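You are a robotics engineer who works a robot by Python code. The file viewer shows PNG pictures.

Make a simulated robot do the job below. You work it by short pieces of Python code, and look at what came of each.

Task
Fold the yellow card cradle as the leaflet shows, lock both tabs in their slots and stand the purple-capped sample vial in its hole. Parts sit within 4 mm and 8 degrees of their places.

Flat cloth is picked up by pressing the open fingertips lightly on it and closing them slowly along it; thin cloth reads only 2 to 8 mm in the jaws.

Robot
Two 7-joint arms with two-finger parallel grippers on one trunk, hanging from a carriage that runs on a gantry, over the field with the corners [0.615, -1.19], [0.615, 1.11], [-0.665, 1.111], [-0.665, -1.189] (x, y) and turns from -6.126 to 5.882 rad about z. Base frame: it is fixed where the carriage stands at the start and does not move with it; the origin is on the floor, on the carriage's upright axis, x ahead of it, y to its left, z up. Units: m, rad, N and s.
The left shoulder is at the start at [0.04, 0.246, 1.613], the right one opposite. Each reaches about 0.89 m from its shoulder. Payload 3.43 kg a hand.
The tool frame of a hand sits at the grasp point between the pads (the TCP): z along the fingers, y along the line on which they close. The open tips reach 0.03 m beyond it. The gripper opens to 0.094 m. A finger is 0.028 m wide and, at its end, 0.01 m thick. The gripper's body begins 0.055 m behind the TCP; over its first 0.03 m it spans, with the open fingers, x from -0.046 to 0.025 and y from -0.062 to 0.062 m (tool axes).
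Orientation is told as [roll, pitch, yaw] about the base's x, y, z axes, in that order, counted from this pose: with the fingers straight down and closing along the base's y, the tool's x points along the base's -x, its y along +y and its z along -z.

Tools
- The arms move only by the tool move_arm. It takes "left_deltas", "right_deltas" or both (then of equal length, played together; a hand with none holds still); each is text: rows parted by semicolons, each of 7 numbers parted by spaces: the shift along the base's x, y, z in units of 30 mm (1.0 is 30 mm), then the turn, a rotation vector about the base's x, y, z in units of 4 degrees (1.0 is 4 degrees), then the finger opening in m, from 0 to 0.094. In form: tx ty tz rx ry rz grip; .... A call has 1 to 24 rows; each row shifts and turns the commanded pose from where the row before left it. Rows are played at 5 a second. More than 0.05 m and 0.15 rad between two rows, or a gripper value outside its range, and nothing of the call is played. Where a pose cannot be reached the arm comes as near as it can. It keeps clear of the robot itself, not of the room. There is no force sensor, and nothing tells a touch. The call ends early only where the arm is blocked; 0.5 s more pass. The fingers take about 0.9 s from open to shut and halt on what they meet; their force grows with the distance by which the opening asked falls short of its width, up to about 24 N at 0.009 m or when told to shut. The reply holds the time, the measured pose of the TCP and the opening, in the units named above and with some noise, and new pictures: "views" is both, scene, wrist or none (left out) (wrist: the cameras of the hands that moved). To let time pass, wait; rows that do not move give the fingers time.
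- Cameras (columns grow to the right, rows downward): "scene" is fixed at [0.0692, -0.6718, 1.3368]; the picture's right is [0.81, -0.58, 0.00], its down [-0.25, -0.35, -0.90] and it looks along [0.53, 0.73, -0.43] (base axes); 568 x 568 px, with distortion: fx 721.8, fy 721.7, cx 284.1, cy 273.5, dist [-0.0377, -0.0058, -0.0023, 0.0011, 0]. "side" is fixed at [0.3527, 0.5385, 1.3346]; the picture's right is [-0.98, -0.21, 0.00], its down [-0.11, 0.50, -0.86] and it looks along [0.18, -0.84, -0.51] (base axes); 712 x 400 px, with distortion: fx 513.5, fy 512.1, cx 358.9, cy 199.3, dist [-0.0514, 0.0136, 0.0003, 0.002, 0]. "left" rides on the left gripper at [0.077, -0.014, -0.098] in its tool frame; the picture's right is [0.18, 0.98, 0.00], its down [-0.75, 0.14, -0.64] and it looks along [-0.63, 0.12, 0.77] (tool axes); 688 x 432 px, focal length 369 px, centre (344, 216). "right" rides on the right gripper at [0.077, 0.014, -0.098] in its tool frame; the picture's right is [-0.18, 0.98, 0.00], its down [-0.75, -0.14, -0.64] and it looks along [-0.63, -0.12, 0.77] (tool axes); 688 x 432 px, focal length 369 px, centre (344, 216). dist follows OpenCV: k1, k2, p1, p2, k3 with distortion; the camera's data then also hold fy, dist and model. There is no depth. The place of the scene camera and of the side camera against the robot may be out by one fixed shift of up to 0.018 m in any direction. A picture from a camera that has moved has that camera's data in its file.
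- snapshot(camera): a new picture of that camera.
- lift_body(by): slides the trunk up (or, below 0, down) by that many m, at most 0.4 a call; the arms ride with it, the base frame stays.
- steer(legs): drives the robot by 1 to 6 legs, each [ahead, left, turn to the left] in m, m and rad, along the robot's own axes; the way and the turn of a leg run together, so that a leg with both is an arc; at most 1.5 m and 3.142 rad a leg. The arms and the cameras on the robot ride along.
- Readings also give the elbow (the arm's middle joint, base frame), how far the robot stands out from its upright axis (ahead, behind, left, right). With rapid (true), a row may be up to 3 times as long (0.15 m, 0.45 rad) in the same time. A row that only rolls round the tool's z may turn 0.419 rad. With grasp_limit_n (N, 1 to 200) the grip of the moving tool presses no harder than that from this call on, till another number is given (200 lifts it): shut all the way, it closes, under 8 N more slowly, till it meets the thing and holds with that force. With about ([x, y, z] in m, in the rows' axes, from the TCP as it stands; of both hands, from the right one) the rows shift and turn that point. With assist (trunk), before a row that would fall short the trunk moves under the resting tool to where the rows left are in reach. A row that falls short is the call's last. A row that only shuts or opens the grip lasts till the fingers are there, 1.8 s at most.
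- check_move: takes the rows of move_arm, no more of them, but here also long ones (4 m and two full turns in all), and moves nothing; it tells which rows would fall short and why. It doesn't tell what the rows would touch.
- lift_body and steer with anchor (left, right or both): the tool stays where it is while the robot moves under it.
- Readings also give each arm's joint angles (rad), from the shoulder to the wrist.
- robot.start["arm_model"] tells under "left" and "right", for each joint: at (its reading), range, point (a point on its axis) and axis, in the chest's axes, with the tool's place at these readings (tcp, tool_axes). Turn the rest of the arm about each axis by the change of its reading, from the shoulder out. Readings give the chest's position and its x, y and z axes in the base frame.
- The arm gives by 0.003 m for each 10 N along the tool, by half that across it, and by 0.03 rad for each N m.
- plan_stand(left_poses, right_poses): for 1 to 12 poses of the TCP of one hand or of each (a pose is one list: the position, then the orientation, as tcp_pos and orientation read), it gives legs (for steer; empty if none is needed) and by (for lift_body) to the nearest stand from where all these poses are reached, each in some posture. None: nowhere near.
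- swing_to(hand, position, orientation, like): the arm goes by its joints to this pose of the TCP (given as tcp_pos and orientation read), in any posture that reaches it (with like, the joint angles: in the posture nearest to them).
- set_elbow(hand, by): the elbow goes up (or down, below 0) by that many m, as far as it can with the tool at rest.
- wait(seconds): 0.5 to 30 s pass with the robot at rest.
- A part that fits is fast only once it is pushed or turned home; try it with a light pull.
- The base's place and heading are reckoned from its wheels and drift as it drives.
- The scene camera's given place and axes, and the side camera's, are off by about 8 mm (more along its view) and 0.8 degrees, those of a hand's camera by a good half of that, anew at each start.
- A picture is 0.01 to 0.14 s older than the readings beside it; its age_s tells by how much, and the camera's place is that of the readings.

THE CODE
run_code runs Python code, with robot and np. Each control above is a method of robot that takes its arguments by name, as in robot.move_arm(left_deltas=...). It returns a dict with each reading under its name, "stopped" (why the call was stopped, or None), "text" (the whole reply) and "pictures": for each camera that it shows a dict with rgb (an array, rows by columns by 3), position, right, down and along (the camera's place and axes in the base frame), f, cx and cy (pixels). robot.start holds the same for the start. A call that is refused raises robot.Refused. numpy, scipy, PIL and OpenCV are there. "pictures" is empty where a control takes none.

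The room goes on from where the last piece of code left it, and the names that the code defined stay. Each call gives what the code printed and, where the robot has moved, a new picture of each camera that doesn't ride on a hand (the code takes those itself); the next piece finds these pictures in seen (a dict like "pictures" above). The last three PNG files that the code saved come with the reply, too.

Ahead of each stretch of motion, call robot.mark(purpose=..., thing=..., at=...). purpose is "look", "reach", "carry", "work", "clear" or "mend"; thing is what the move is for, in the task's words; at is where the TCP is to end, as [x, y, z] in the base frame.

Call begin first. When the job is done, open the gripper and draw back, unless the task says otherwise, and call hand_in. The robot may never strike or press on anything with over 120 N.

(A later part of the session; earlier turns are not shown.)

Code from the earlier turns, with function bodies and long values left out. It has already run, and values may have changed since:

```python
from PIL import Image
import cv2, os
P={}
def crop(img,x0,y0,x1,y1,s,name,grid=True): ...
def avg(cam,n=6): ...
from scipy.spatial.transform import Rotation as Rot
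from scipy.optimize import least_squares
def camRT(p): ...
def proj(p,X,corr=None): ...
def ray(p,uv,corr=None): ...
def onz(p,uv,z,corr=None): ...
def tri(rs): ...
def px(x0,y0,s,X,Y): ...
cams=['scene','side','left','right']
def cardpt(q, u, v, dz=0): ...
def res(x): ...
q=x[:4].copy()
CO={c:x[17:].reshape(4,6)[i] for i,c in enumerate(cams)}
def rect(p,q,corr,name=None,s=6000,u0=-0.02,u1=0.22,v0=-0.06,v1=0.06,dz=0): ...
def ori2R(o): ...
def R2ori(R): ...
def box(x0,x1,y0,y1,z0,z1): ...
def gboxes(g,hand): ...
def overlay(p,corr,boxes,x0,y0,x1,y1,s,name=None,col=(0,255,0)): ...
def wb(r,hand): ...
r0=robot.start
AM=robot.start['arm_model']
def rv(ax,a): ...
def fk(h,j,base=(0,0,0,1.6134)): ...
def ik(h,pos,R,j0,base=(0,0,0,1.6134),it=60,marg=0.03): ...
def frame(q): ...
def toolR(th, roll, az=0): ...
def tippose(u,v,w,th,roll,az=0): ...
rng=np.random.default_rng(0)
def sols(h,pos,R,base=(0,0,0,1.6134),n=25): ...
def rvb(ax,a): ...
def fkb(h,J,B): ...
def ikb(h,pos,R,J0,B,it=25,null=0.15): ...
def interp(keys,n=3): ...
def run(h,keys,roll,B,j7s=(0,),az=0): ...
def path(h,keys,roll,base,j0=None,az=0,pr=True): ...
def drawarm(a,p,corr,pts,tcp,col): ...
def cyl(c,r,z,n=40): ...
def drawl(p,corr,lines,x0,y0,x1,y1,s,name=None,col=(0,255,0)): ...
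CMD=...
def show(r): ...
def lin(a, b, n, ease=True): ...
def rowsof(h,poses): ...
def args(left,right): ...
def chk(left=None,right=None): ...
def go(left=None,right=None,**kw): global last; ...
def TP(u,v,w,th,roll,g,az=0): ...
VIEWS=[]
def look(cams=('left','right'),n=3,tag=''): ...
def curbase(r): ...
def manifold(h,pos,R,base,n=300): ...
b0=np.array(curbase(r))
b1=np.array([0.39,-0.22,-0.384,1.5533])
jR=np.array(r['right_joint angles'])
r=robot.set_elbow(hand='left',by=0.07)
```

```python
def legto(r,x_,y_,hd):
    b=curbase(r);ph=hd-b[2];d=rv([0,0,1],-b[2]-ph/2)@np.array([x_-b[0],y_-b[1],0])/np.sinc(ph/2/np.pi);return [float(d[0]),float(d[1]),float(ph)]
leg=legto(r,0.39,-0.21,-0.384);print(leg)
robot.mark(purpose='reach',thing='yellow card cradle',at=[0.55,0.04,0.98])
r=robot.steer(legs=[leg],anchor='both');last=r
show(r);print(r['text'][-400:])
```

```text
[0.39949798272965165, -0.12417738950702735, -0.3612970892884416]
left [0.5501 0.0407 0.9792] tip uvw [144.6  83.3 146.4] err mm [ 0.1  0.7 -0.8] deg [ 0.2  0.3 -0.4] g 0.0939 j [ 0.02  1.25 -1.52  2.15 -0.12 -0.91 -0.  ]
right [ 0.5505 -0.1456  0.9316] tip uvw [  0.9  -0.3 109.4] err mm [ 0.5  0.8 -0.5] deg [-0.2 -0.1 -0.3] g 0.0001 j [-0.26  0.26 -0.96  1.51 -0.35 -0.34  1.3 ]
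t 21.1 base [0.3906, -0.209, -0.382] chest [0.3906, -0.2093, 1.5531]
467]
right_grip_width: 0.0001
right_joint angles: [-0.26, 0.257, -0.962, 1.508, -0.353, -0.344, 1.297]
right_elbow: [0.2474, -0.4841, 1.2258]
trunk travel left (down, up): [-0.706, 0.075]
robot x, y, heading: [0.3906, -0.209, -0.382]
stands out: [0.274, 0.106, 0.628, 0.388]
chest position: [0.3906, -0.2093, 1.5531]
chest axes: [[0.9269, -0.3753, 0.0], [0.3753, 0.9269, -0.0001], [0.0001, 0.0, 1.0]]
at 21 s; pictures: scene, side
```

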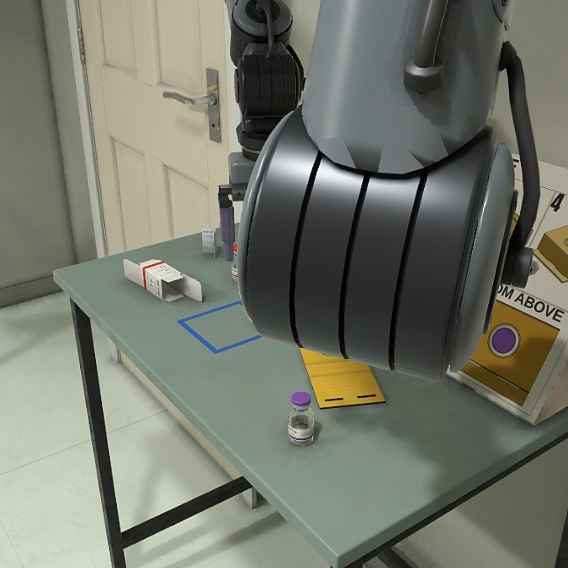

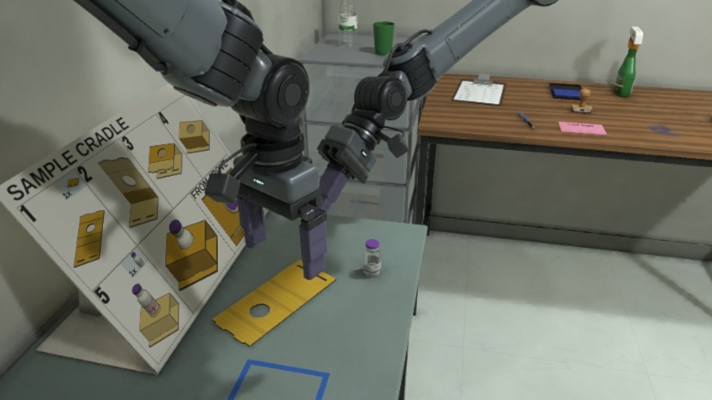

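```python
def look(cams=('left','right'),n=3,tag=''):
    out={}
    for c in cams:
        p=avg(c,n);p['tag']=tag;p['cam']=c;p['r']={k:v for k,v in last.items() if k not in('pictures','text')};p['cmd']={h:[np.copy(a) for a in CMD[h]] for h in CMD};VIEWS.append(p);out[c]=p
    return out
V3=look(('left','right','side'),tag='stand')
Lt=TP(170,0,35,0,0,0.094);Rt=TP(18,0,35,50,-90,0.0)
l,rr=lin(CMD['left'],Lt,9),lin(CMD['right'],Rt,9)
c=chk(l,rr)
if 'every row' in c['text']:
    robot.mark(purpose='reach',thing='yellow card cradle',at=list(Lt[0]))
    r=go(l,rr)
    V4=look(('left','right','side'),tag='hover')
    Image.fromarray(np.vstack([V4['left']['rgb'],V4['right']['rgb']])).resize((1376,1728),Image.LANCZOS).save('a.png')
```

```text
every row is in reach
left [0.6352 0.027  0.8677] tip uvw [170.2   1.   34.9] err mm [-0.7  0.5 -0.1] deg [ 0.2  0.3 -0.4] g 0.0939 j [ 0.13  1.   -1.41  1.68 -0.35 -0.68  0.05]
right [ 0.5575 -0.1327  0.8579] tip uvw [15.6 -0.8 35.8] err mm [-0.5 -2.4  0.8] deg [ 0.1 -0.2 -0.3] g 0.0001 j [-0.17  0.1  -0.98  1.11 -0.33 -0.14  1.21]
t 23.4 base [0.3906, -0.209, -0.382] chest [0.3906, -0.2093, 1.5531]
at 23 s; pictures: scene, side, a.png
```

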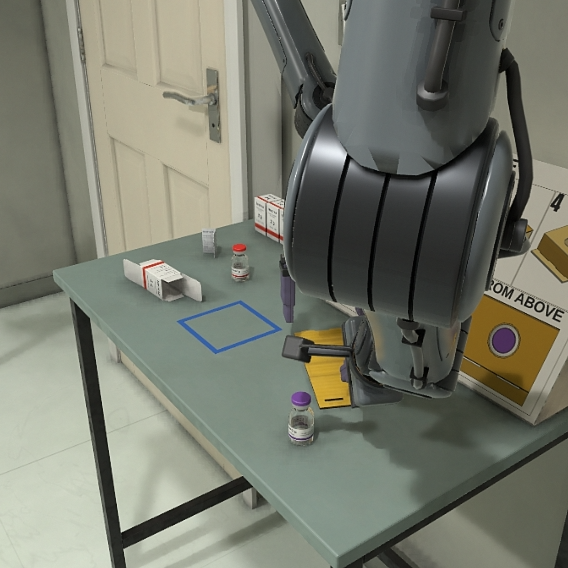

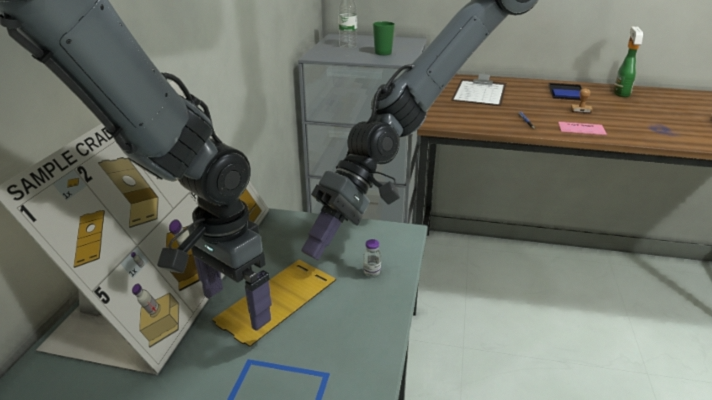

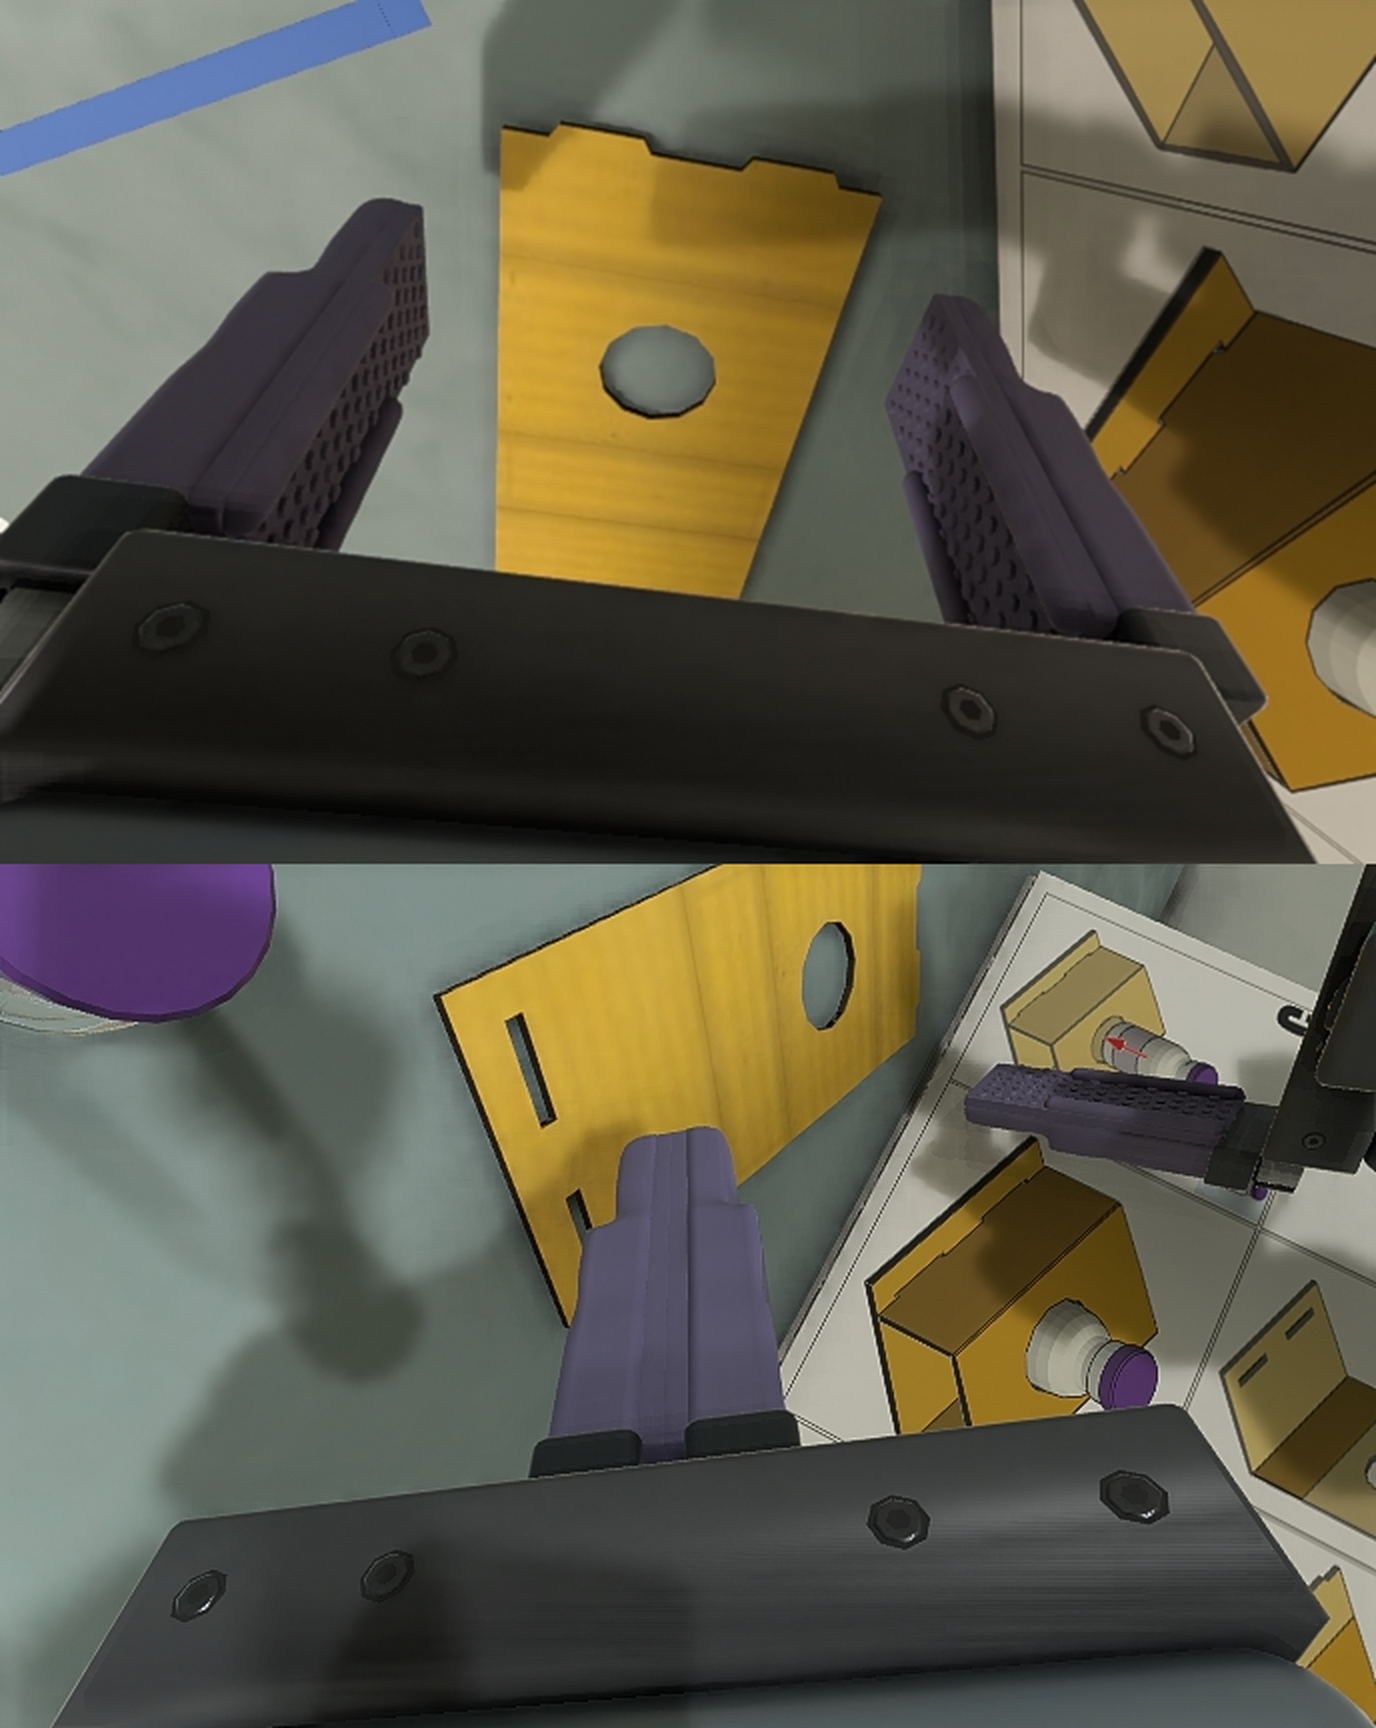

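```python
from scipy.ndimage import map_coordinates
for c in cams:
    p=P[c];p['tag']='start';p['cam']=c;p['r']={k:v for k,v in r0.items() if k not in('pictures','text')}
VIEWS=[P[c] for c in cams]+VIEWS
MT={}
for h in('left','right'):
    vs=[p for p in VIEWS if p['cam']==h]
    Rs=[camRT(p)[0]@ori2R(p['r'][h+'_orientation']) for p in vs]
    ts=[ori2R(p['r'][h+'_orientation']).T@(p['position']-p['r'][h+'_tcp_pos']) for p in vs]
    MT[h]=(Rot.from_matrix(Rs).mean().as_matrix(),np.mean(ts,0));print(h,np.array(ts)*1000)
MT['left']=(MT['left'][0],np.array([0.077,-0.0143,-0.0983]));MT['right']=(MT['right'][0],np.array([0.077,0.0143,-0.0983]))
def toolpose(p):
    h=p['cam'];Rm_,tm=MT[h];Rc,tc=camRT(p)
    R=Rot.from_matrix([Rm_.T@Rc,ori2R(p['r'][h+'_orientation']).T]).mean().as_matrix().T
    return 0.5*(np.array(p['r'][h+'_tcp_pos'])+tc-R@tm),R
def hview(p,tp=None):
    h=p['cam'];t,R=toolpose(p) if tp is None else tp;Rc=MT[h][0]@R.T
    o=dict(p);o['position']=t+R@MT[h][1];o['right'],o['down'],o['along']=Rc;return o
def yel(img):
    a=img.astype(float);return ((a[...,0]+a[...,1])/2-a[...,2])
def segs(d):
    W,L,Tb,s0,s1,v0,v1,hu,hr=d;S=[]
    S+=[((3,W/2),(L-3,W/2),(0,1),40),((3,-W/2),(L-3,-W/2),(0,-1),40),((0,-W/2+3),(0,W/2-3),(-1,0),20)]
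    S+=[((L,-7),(L,7),(1,0),4)]
    for s in(1,-1):
        S+=[((L,s*35),(L,s*40),(1,0),2),((Tb,s*14),(Tb,s*28),(1,0),4)]
        S+=[((s0,s*13),(s0,s*29),(1,0),5),((s1,s*13),(s1,s*29),(-1,0),5),((13.5,s*v0),(14.5,s*v0),(0,s),2),((13.5,s*v1),(14.5,s*v1),(0,-s),2)]
    pts=[];nr=[]
    for a,b,n,k in S:
        for t in np.linspace(0,1,k): pts.append(np.array(a)*(1-t)+np.array(b)*t);nr.append(n)
    for a in np.arange(36)*np.pi/18+0.05: pts.append((hu+hr*np.cos(a),hr*np.sin(a)));nr.append((-np.cos(a),-np.sin(a)))
    return np.array(pts)/1000,np.array(nr,float)
def card3(qq,uv):
    U,V,W,O=frame(qq);return O+uv[:,:1]*U+uv[:,1:]*V
def findedges(p,corr,X,Xn,rad=4):
    a=proj(p,X,corr);Y=cv2.GaussianBlur(p['rgb'].astype(float)[...,0],(0,0),0.5);C=yel(p['rgb'])
    tg=proj(p,X+0.001*np.cross(Xn,[0,0,1]),corr)-a;n=np.c_[-tg[:,1],tg[:,0]];n/=np.linalg.norm(n,axis=1)[:,None]
    n*=np.sign(np.sum(n*(proj(p,X+0.001*Xn,corr)-a),1))[:,None]
    ts=np.arange(-rad-3,rad+3.01,0.25);out=[]
    H,Wd=Y.shape
    for i in range(len(a)):
        xy=a[i]+ts[:,None]*n[i]
        if xy.min()<1 or xy[:,0].max()>Wd-2 or xy[:,1].max()>H-2: continue
        c=map_coordinates(C,[xy[:,1],xy[:,0]],order=1)
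        hi=c[:8].mean()
        if hi<55: continue
        k=np.argmax(c<0.55*hi)
        if k<10 or k>len(ts)-8: continue
        col=[map_coordinates(p['rgb'][...,j].astype(float),[xy[k+6:k+8,1],xy[k+6:k+8,0]],order=1).mean() for j in range(3)]
        if col[2]>col[1]+2 and col[2]>45: continue
        t=ts[k-1]+0.25*(c[k-1]-0.55*hi)/(c[k-1]-c[k])
        out.append((i,*(a[i]+t*n[i]),*n[i]))
    return np.array(out)
use=[p for p in VIEWS if p['cam'] in('left','right') or p['tag']=='start']
HV=[hview(p) if p['cam'] in('left','right') else p for p in use]
print([(p['cam'],p['tag']) for p in HV])
nv=len(HV)
def unpack(x): return x[:4],x[4:13],x[13:37].reshape(4,6),x[37:40],x[40:44],x[44:].reshape(nv,6)
def viewof(i,x):
    qq,d,co,dr,bias,ev=unpack(x);p=HV[i];q2=qq.copy()
    if p['tag'] not in('stand','hover'): q2[:3]+=dr
    return p,co[cams.index(p['cam'])]+ev[i],q2
xx=np.r_[q,84,186,189,11.5,16.2,9.3,32.7,129,15.2,np.array([CO[c] for c in cams]).ravel(),np.zeros(7+6*nv)]
def res2(x):
    qq,d,co,dr,bias,ev=unpack(x);uv,nr=segs(d);r=[]
    for i in range(nv):
        p,corr,q2=viewof(i,x);E=ED[i];a=proj(p,card3(q2,uv[E[:,0].astype(int)]),corr)
        e=(np.sum((a-E[:,1:3])*E[:,3:5],1)-bias[cams.index(p['cam'])])/0.4
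        r.append(np.sign(e)*np.sqrt(np.log1p(e*e))*0.7)
    for i,c in enumerate(cams):
        s=(0.009,0.009) if i<2 else (0.003,0.006);r+=[co[i,:3]/s[0],co[i,3:]/s[1]]
    r+=[dr/[0.002,0.002,0.002],bias/0.3,(ev/([0.0006]*3+[0.0012]*3)).ravel()]
    return np.concatenate(r)
for rad in(6,3,2):
    uv,nr=segs(xx[4:13]);ED=[]
    for i in range(nv):
        p,corr,q2=viewof(i,xx);U,V,W,O=frame(q2);ED.append(findedges(p,corr,card3(q2,uv),nr[:,:1]*U+nr[:,1:]*V,rad))
    sol=least_squares(res2,xx,x_scale='jac',max_nfev=25);xx=sol.x
    print([len(e) for e in ED],sol.cost)
for a in unpack(xx): print(np.round(a,4))
print(np.sqrt(np.diag(np.linalg.inv(sol.jac.T@sol.jac)))[:13])
```

```text
left [[ 76.6855 -15.4778 -98.9923]
 [ 76.6875 -14.0784 -98.3909]
 [ 77.175  -14.0914 -98.8092]
 [ 76.2419 -14.6764 -99.9375]
 [ 77.7135 -15.0712 -97.5337]]
right [[  76.9022   15.6979  -97.8613]
 [  77.7022   15.8979  -97.8619]
 [  77.9968   12.3242 -100.0946]
 [  77.0585   14.3605  -98.4068]
 [  76.7827   16.1213  -96.537 ]]
[('scene', 'start'), ('side', 'start'), ('left', 'start'), ('right', 'start'), ('left', 'low'), ('right', 'low'), ('left', 'pre'), ('right', 'pre'), ('left', 'stand'), ('right', 'stand'), ('left', 'hover'), ('right', 'hover')]
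[154, 151, 134, 150, 120, 94, 136, 150, 137, 148, 115, 129] 80.79363514219196
[174, 148, 137, 151, 127, 95, 150, 151, 148, 148, 116, 127] 54.78902733777688
[180, 148, 137, 153, 126, 95, 149, 151, 147, 149, 116, 127] 45.71411908381236
[ 0.561  -0.1236  1.1097  0.8046]
[ 83.4699 185.1376 188.086   11.3022  15.9839   9.1208  32.6332 128.325   15.331 ]
[[-0.0033  0.0019 -0.0051 -0.0013  0.0021 -0.0013]
 [ 0.0057 -0.011   0.0082 -0.0012 -0.0014 -0.0061]
 [ 0.0032  0.0014  0.0029  0.0065  0.0045 -0.0015]
 [ 0.0013 -0.0006 -0.0007 -0.005  -0.0071 -0.0005]]
[-0.0003  0.0001 -0.0002]
[-0.1049  0.0016 -0.1229  0.0594]
[[-0.      0.     -0.     -0.      0.     -0.    ]
 [ 0.     -0.      0.     -0.     -0.     -0.0001]
 [ 0.0003 -0.     -0.     -0.     -0.0006 -0.0002]
 [ 0.0003  0.0001 -0.0002 -0.      0.     -0.0002]
 [-0.0003  0.0004 -0.0004  0.0003  0.0004  0.0002]
 [-0.0002  0.0001  0.0002  0.0004  0.0005  0.    ]
 [-0.0002  0.0001  0.      0.0001  0.0003 -0.0003]
 [ 0.0001  0.      0.0001 -0.0004 -0.0006  0.0001]
 [ 0.0002 -0.0005  0.0003 -0.0004 -0.      0.0002]
 [-0.0004  0.0002 -0.0007 -0.0003 -0.0005 -0.0005]
 [ 0.      0.0001  0.0002  0.0003  0.      0.    ]
 [ 0.0002 -0.0005  0.0006  0.0002  0.0003  0.0006]]
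[0.0006 0.0007 0.0018 0.0018 0.3018 0.5971 0.6084 0.1184 0.079  0.1008 0.1359 0.4095 0.0725]
at 23 s; pictures: none, as the robot has not moved
```

```python
q=xx[:4].copy();DIM=xx[4:13].copy();CO={c:xx[13:37].reshape(4,6)[i].copy() for i,c in enumerate(cams)}
def wb2(tp,g,h): return [b@tp[1].T+tp[0] for b in gboxes(g,h)]
pl,pr_=hview(V4['left']),hview(V4['right'])
a=overlay(pl,CO['left'],wb2(toolpose(V4['left']),0.094,'left')[:4:2],140,80,260,240,6);b=overlay(pl,CO['left'],wb2(toolpose(V4['left']),0.094,'left')[:4:2],420,120,540,280,6)
Image.fromarray(np.hstack([a,b])).save('a.png')
a=overlay(pr_,CO['right'],wb2(toolpose(V4['right']),0.0,'right')[:4:2],280,100,400,220,6);b=overlay(pr_,CO['right'],wb2(toolpose(V4['left']),0.094,'left')[:4:2],460,60,580,180,6)
Image.fromarray(np.hstack([a,b])).save('b.png')
Image.fromarray(np.vstack([rect(pl,q,CO['left'],s=12000,u0=0.09,u1=0.2,v0=-.048,v1=.048)])).save('c.png')
```

```text
at 23 s; pictures: a.png, b.png, c.png
```

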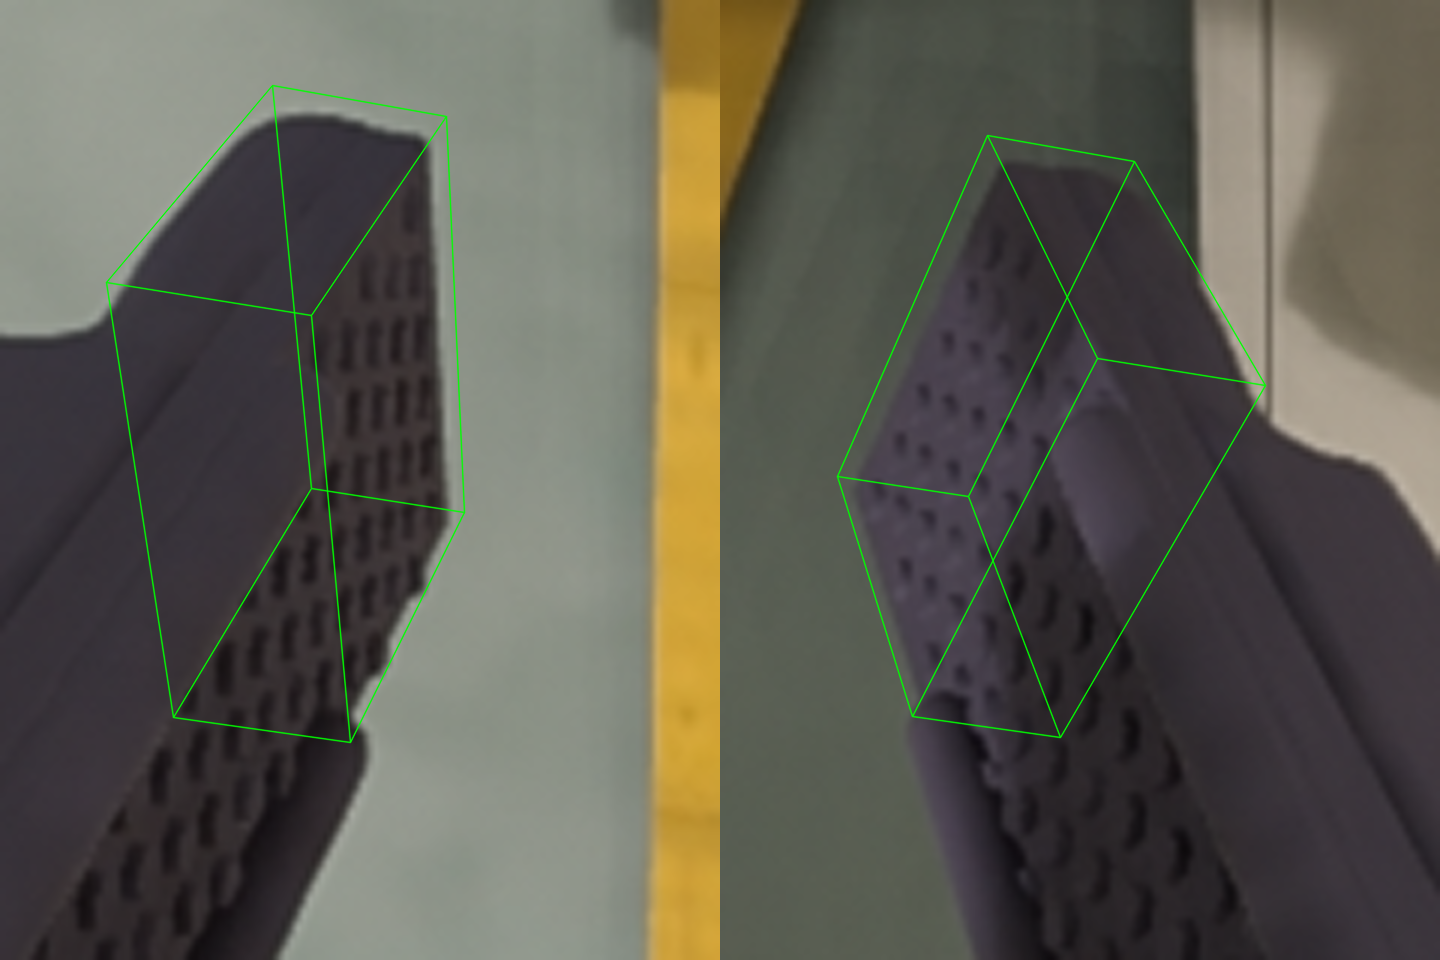

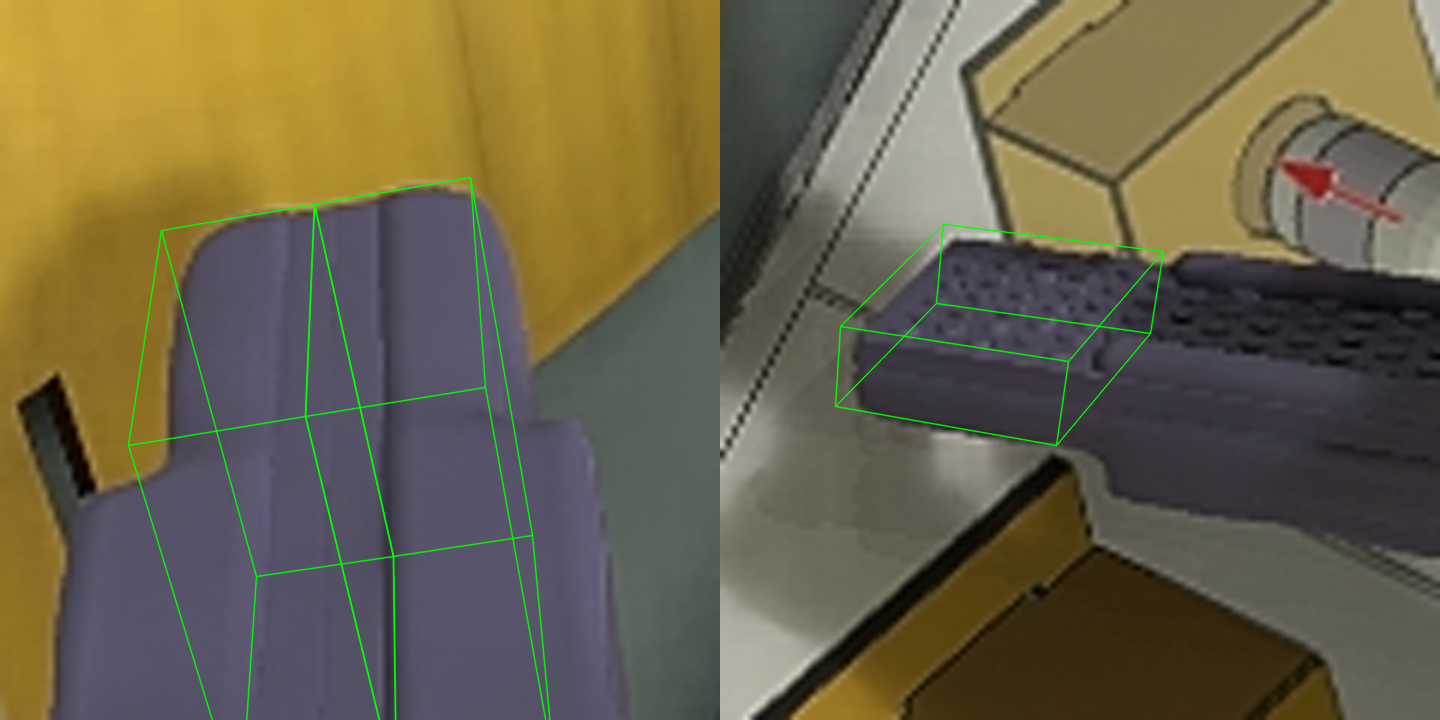

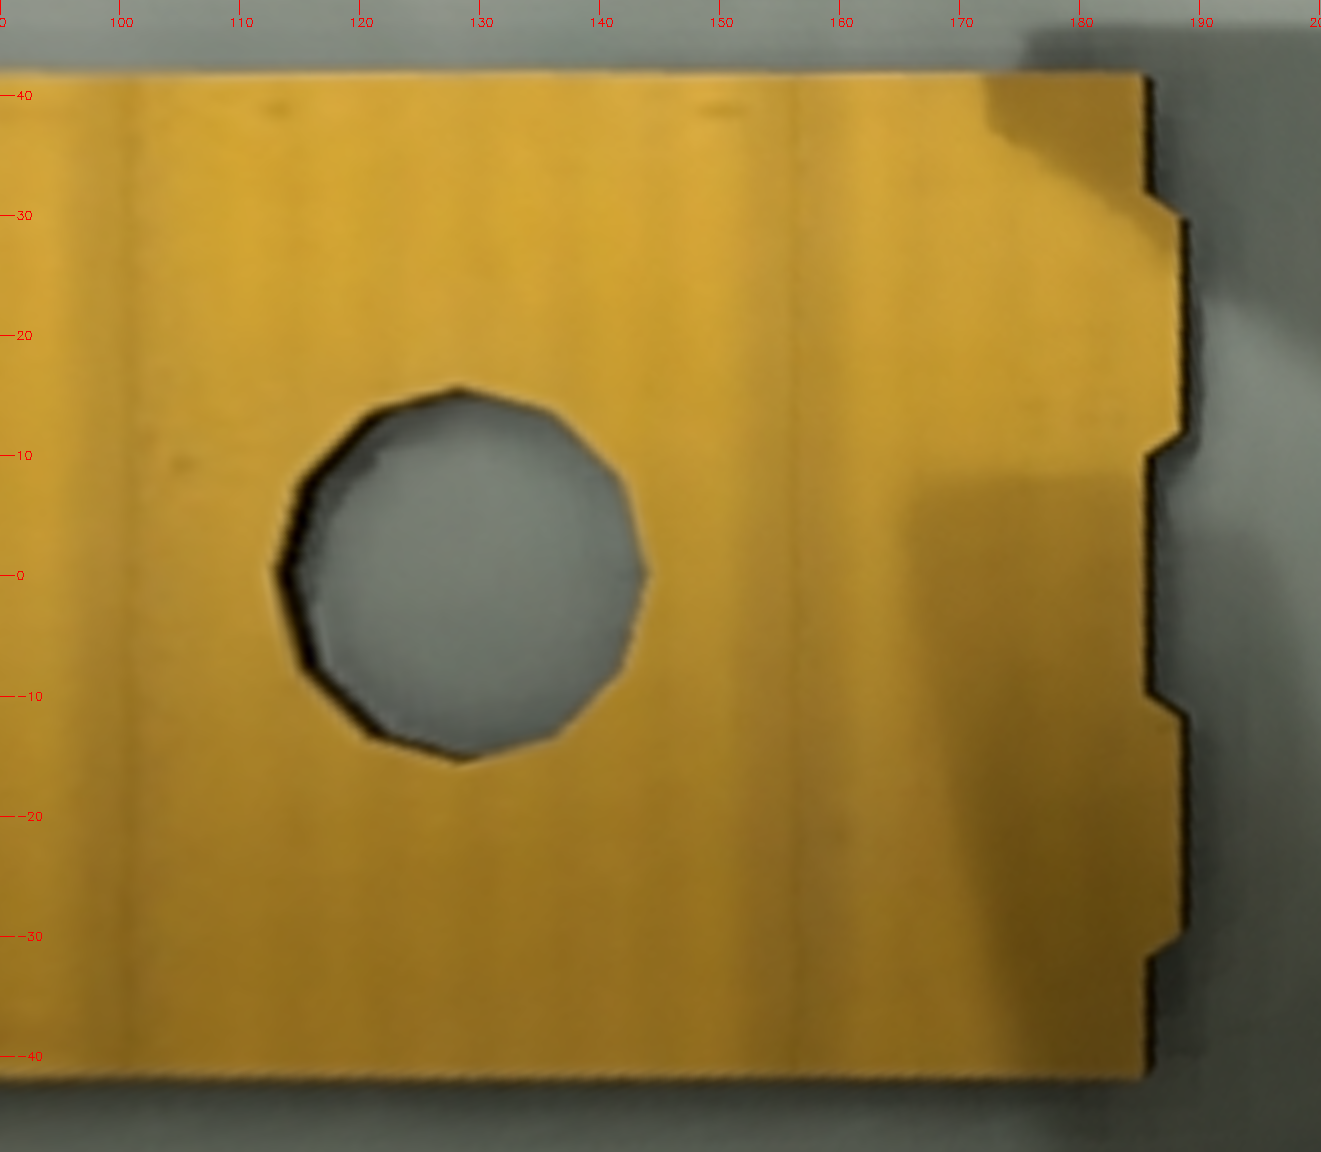

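```python
def cr(img,x0,y0,w,h,s): return cv2.resize(img[y0:y0+h,x0:x0+w],None,fx=s,fy=s,interpolation=cv2.INTER_CUBIC)
def gam(a,g=0.6): return (255*(a/255.)**g).astype(np.uint8)
R_=P['right']['rgb'];L_=P['left']['rgb']
Image.fromarray(np.hstack([cr(R_,180,140,80,100,8),cr(R_,440,95,80,100,8)])).save('a.png')
SL=[(85,313),(211,326),(484,354),(584,366)];SR=[(99,365),(193,355),(448,327),(566,315)]
Image.fromarray(gam(np.vstack([np.hstack([cr(L_,x_-20,y_-20,40,40,9) for x_,y_ in SL]),np.hstack([cr(R_,x_-20,y_-20,40,40,9) for x_,y_ in SR])]))).save('b.png')
```

```text
at 23 s; pictures: a.png, b.png
```

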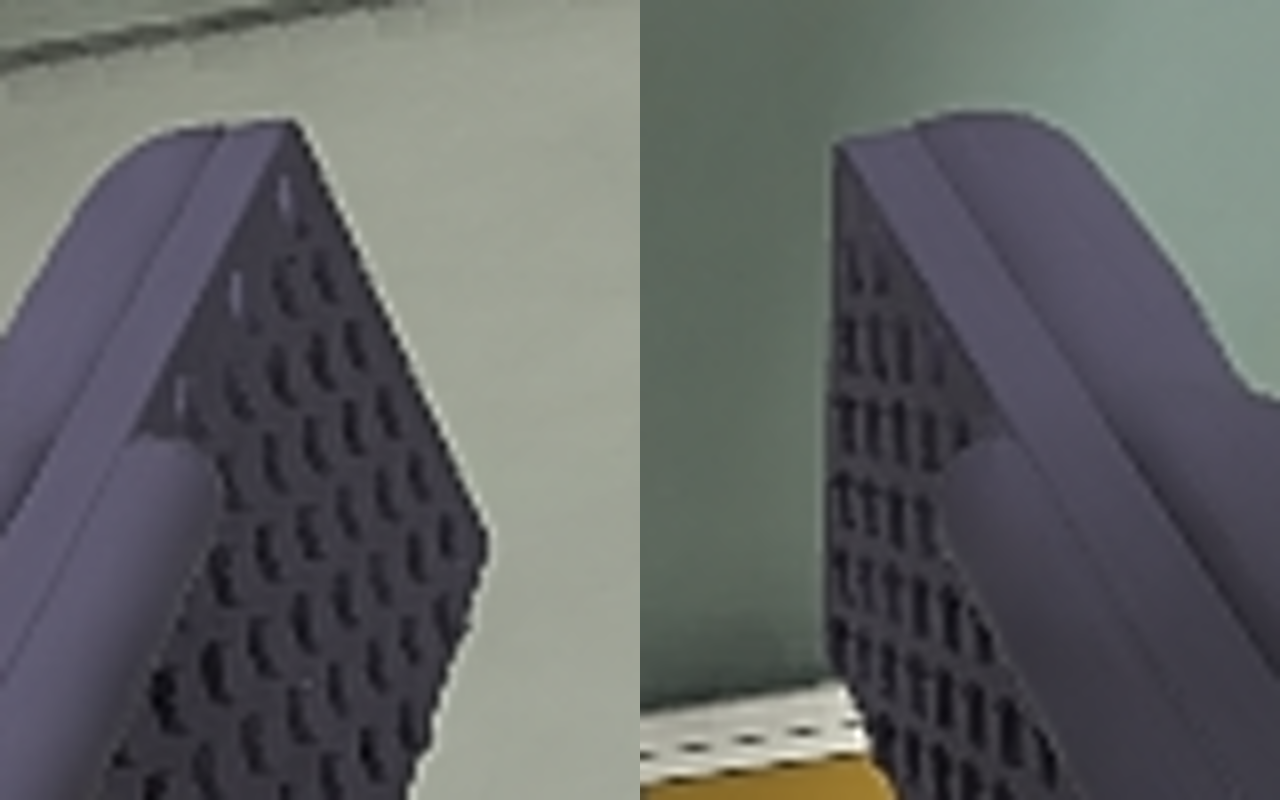

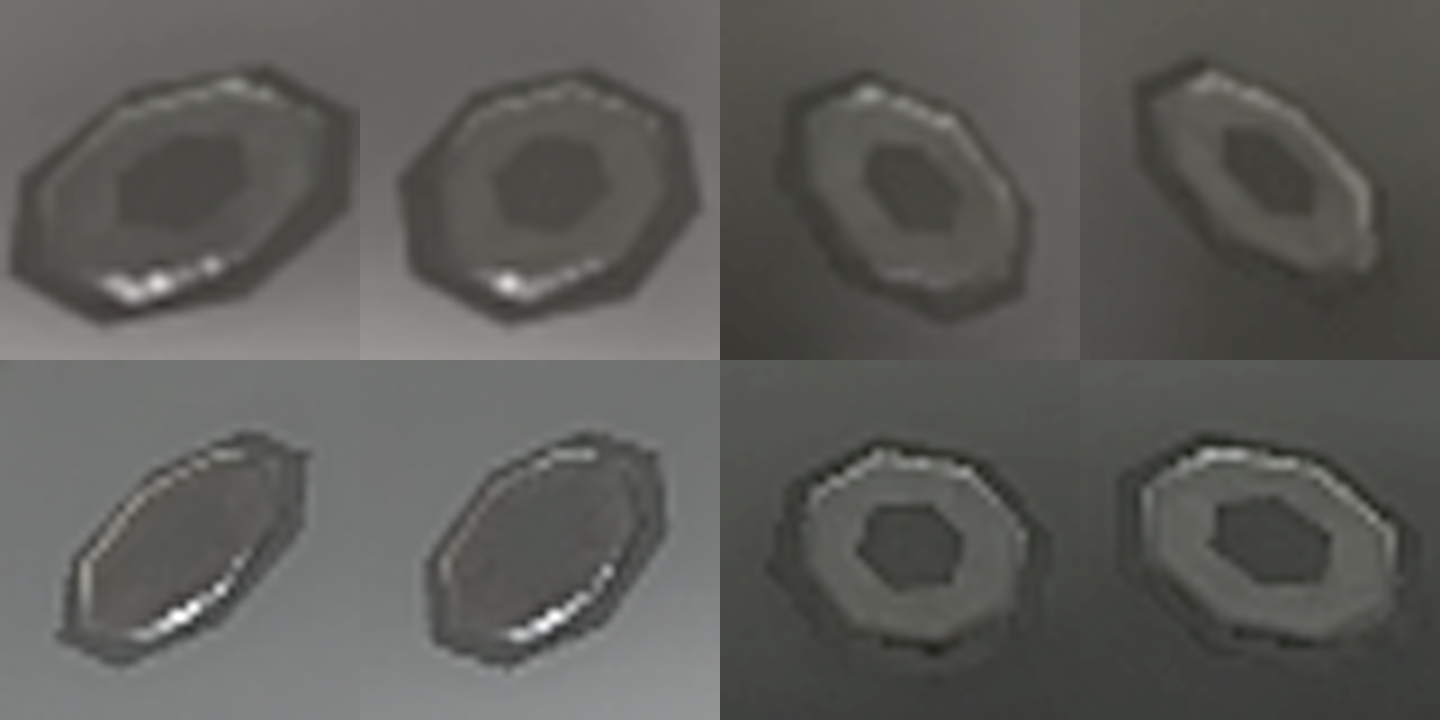

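```python
def scr(S,cs): return np.array([(s[0]-20+(c[0]-360*i)/9-.5,s[1]-20+c[1]/9-.5) for i,(s,c) in enumerate(zip(S,cs))])
GO={'left':np.vstack([[(210.8,102.2),(214.2,166.2),(466.5,146.7),(442.2,200.2)],scr(SL,[(181,195),(549,196),(902,198),(1257,183)])]),
    'right':np.vstack([[px(180,140,8,295,120),px(180,140,8,489,545),px(440,95,8,835-640,146),px(440,95,8,827-640,660)],scr(SR,[(184,188),(546,191),(908,189),(1263,185)])])}
def tview(h): return dict(position=MT[h][1],right=MT[h][0][0],down=MT[h][0][1],along=MT[h][0][2],f=369.4,cx=344.,cy=216.)
def res3(y):
    x=y[:-7];hw,zt,yo,xs,zs,y1,y2=y[-7:];r=[res2(x)]
    G_=np.array([[hw,-yo,zt],[-hw,-yo,zt],[hw,yo,zt],[-hw,yo,zt],[xs,-y2,zs],[xs,-y1,zs],[xs,y1,zs],[xs,y2,zs]])
    for h in GO:
        e=proj(tview(h),G_,x[13:37].reshape(4,6)[cams.index(h)])-GO[h];r.append((e/np.array([1,1,1,1,.5,.5,.5,.5])[:,None]).ravel())
    # the left finger's tip corners in the right camera
    iL,iR=nv-2,nv-1;tp=toolpose(V4['left']);p,corr,_=viewof(iR,x)
    e=proj(p,G_[2:4]@tp[1].T+tp[0],corr)-np.array([px(460,60,6,950-720,241),px(460,60,6,853-720,342)]);r.append(e.ravel()/1.5)
    r.append([(yo-0.047)/0.0003,(hw-0.0135)/0.001,(zt-0.029)/0.001])
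    return np.concatenate(r)
yy=np.r_[xx,0.0135,0.029,0.047,0.025,-0.063,0.02,0.035]
sol=least_squares(res3,yy,x_scale='jac',max_nfev=30);yy=sol.x;xx=yy[:-7]
for a in unpack(xx)[:5]: print(np.round(a,4))
print(yy[-7:],np.round(sol.fun[-39:],1))
Cv=np.linalg.inv(sol.jac.T@sol.jac);print(np.sqrt(np.diag(Cv))[:6],np.sqrt(np.diag(Cv))[-7:], 'z+zt',yy[3]+yy[-6],np.sqrt(Cv[3,3]+Cv[-6,-6]+2*Cv[3,-6]))
q=xx[:4].copy();DIM=xx[4:13].copy();CO={c:xx[13:37].reshape(4,6)[i].copy() for i,c in enumerate(cams)}
rect(hview(V4['right']),q,CO['right']+xx[-6:],'a.png',s=12000,u0=-0.008,u1=0.11,v0=-.048,v1=.048);
```

```text
[ 0.561  -0.1237  1.111   0.8031]
[ 83.5212 185.3807 188.3323  11.2735  16.0096   9.1102  32.6917 128.5217  15.3742]
[[-0.0024  0.0034 -0.0057 -0.0016  0.0028 -0.0012]
 [ 0.0059 -0.0102  0.0081 -0.0011 -0.0011 -0.0056]
 [ 0.003   0.      0.0039  0.0078  0.0041 -0.0009]
 [-0.     -0.0003  0.0001 -0.0068 -0.0077 -0.0004]]
[-0.0002 -0.0002 -0.0007]
[-0.1174 -0.0101 -0.1501  0.0261]
[ 0.0136  0.0295  0.0476  0.024  -0.0642  0.0216  0.0394] [ 0.2  0.3 -0.   0.7 -0.1 -0.2 -0.7  1.4  0.  -0.4 -0.  -0.2  0.1  0.  -0.   0.1  0.1  0.2  0.4  0.5 -0.4 -0.1 -0.9 -2.5  0.1  0.  -0.  -0.9 -0.
  0.8  0.1  0.5  0.9 -0.5  0.7 -0.7  2.   0.1  0.5]
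[0.0004 0.0004 0.0011 0.0005 0.1769 0.3026] [0.0002 0.0006 0.0002 0.0007 0.0006 0.0003 0.0005] z+zt 0.8325623017704412 0.0004708511861792575
at 23 s; pictures: a.png
```

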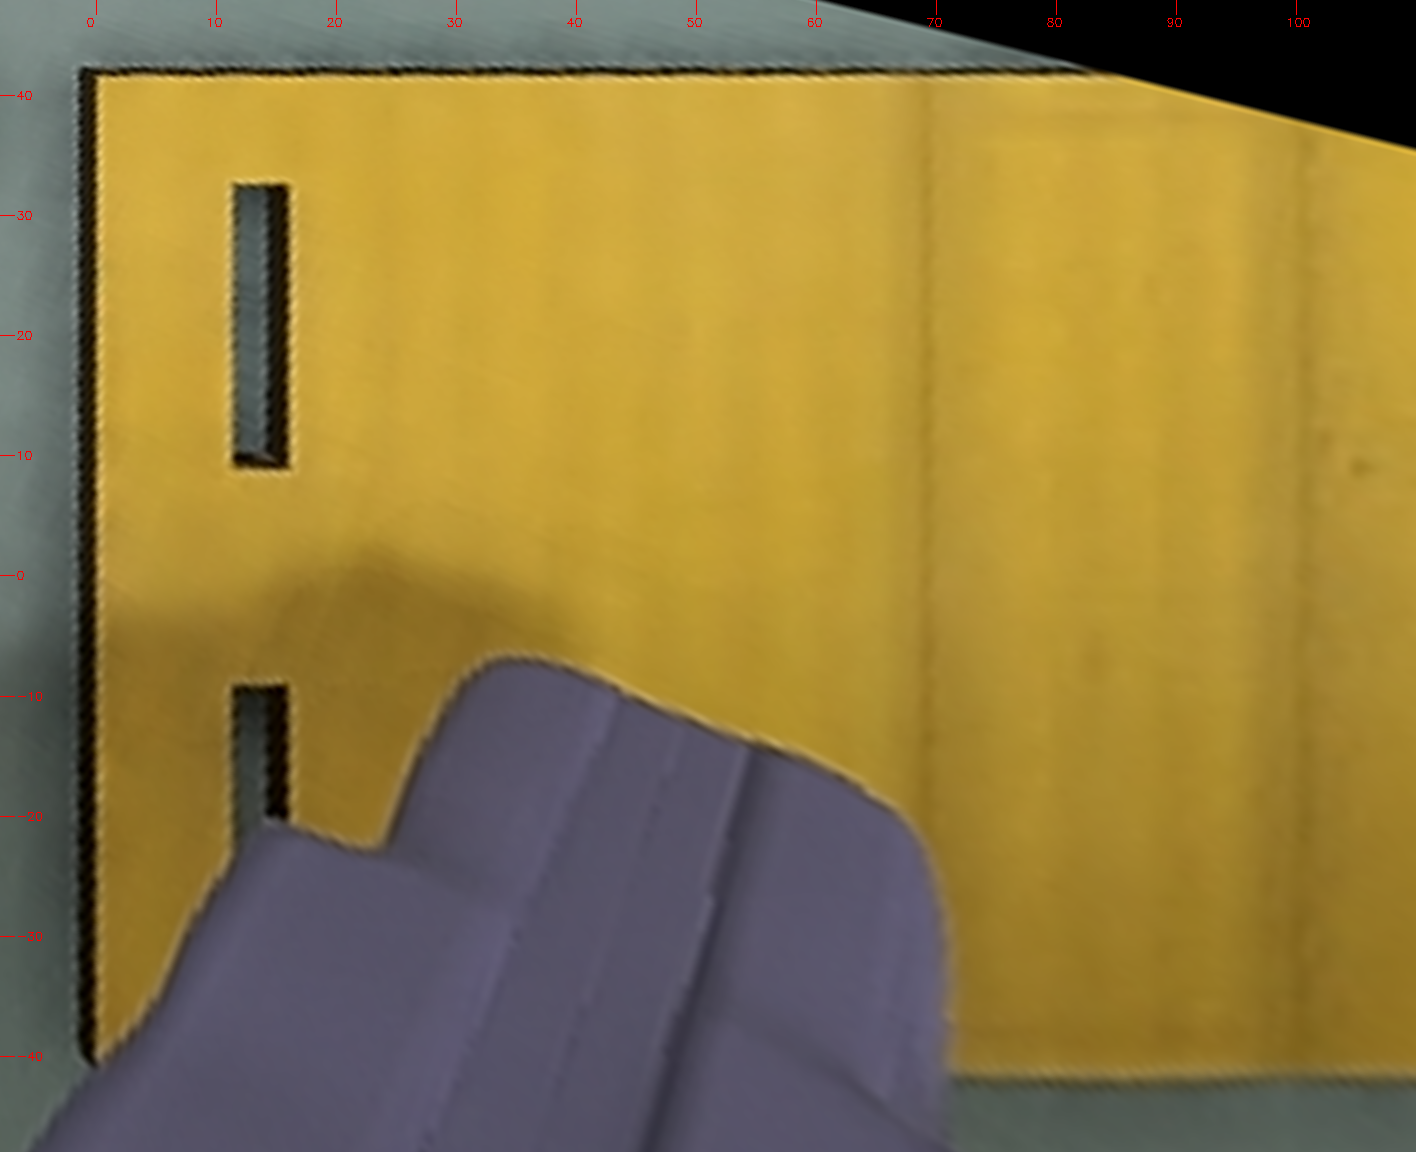

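```python
CMD['left'][0]=CMD['left'][0]+np.array([-0.2,0.6,-0.4])/1000;CMD['left'][1]=Rot.from_rotvec(np.radians([0.23,0.22,-0.37])).as_matrix()@CMD['left'][1]
CMD['right'][1]=Rot.from_rotvec(np.radians([0,-0.18,-0.25])).as_matrix()@CMD['right'][1]
def locate(p,umin=-1,umax=1,init=None):
    # tool pose from the flat card's edges in a hand picture
    h=p['cam'];t0,R0_=toolpose(p);uv,nr=segs(DIM);k=(uv[:,0]>umin)&(uv[:,0]<umax);uv,nr=uv[k],nr[k];U,V,W,O=frame(q);X=card3(q,uv);z=np.zeros(6)
    def tp(z): return t0+z[:3],Rot.from_rotvec(z[3:]).as_matrix()@R0_
    for rad in(7,3,2):
        E=findedges(hview(p,tp(z)),CO[h],X,nr[:,:1]*U+nr[:,1:]*V,rad)
        def f(z):
            e=(np.sum((proj(hview(p,tp(z)),X[E[:,0].astype(int)],CO[h])-E[:,1:3])*E[:,3:5],1)+0.05)/0.4
            return np.r_[np.sign(e)*np.sqrt(np.log1p(e*e))*0.7,z[:3]/0.003,z[3:]/0.002]
        s=least_squares(f,z,x_scale='jac');z=s.x
    t,R=tp(z);tip=t+0.03*R[:,2]-O
    print(h,'seen tip uvw',np.round(1000*np.array([tip@U,tip@V,tip@W]),2),'rot vs cmd (uvw)',np.round(np.degrees(np.array([U,V,W])@Rot.from_matrix(R@CMD[h][1].T).as_rotvec()),2),'n',len(E),'cost %.1f'%s.cost)
    return t,R
locate(V4['left']);locate(V4['right'])
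l=lin(CMD['left'],TP(170,0,3,0,0,0.091),4)+[TP(170,0,w,0,0,0.091) for w in(-0.5,-2.3,-3.3)]
rr=lin(CMD['right'],TP(30,0,12,50,-90,0),4)+[TP(30,0,w,50,-90,0) for w in(8,6,4.5)]
robot.mark(purpose='reach',thing='yellow card cradle',at=list(l[-1][0]))
r=go(l,rr)
V5=look(('left','right','side'),tag='down')
locate(V5['left']);locate(V5['right'])
Image.fromarray(np.vstack([V5['left']['rgb'],V5['right']['rgb']])).resize((1376,1728),Image.LANCZOS).save('a.png')
```

```text
left seen tip uvw [168.05   0.91  33.99] rot vs cmd (uvw) [ 0.07  0.05 -0.02] n 116 cost 3.8
right seen tip uvw [15.55 -0.9  35.34] rot vs cmd (uvw) [-0.01  0.04 -0.09] n 127 cost 3.9
left [0.6371 0.0291 0.8303] tip uvw [170.8  -0.4  -2.8] err mm [0.6 0.5 0.5] deg [-0.  -0.2 -0. ] g 0.0913 j [ 0.12  0.91 -1.42  1.53 -0.29 -0.62 -0.  ]
right [ 0.564  -0.1173  0.8288] tip uvw [30.2  0.2  6.6] err mm [-0.1  0.1  1.9] deg [ 0.2 -0.2  0.2] g 0.0001 j [-0.1  -0.   -0.99  0.87 -0.33 -0.03  1.17]
t 25.0 base [0.3906, -0.209, -0.382] chest [0.3907, -0.2093, 1.5532]
left seen tip uvw [169.99  -0.26  -2.76] rot vs cmd (uvw) [-0.21 -0.08 -0.2 ] n 84 cost 6.7
right seen tip uvw [30.39  1.33  6.71] rot vs cmd (uvw) [-0.14 -0.23 -0.25] n 119 cost 11.5
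at 25 s; pictures: scene, side, a.png
```

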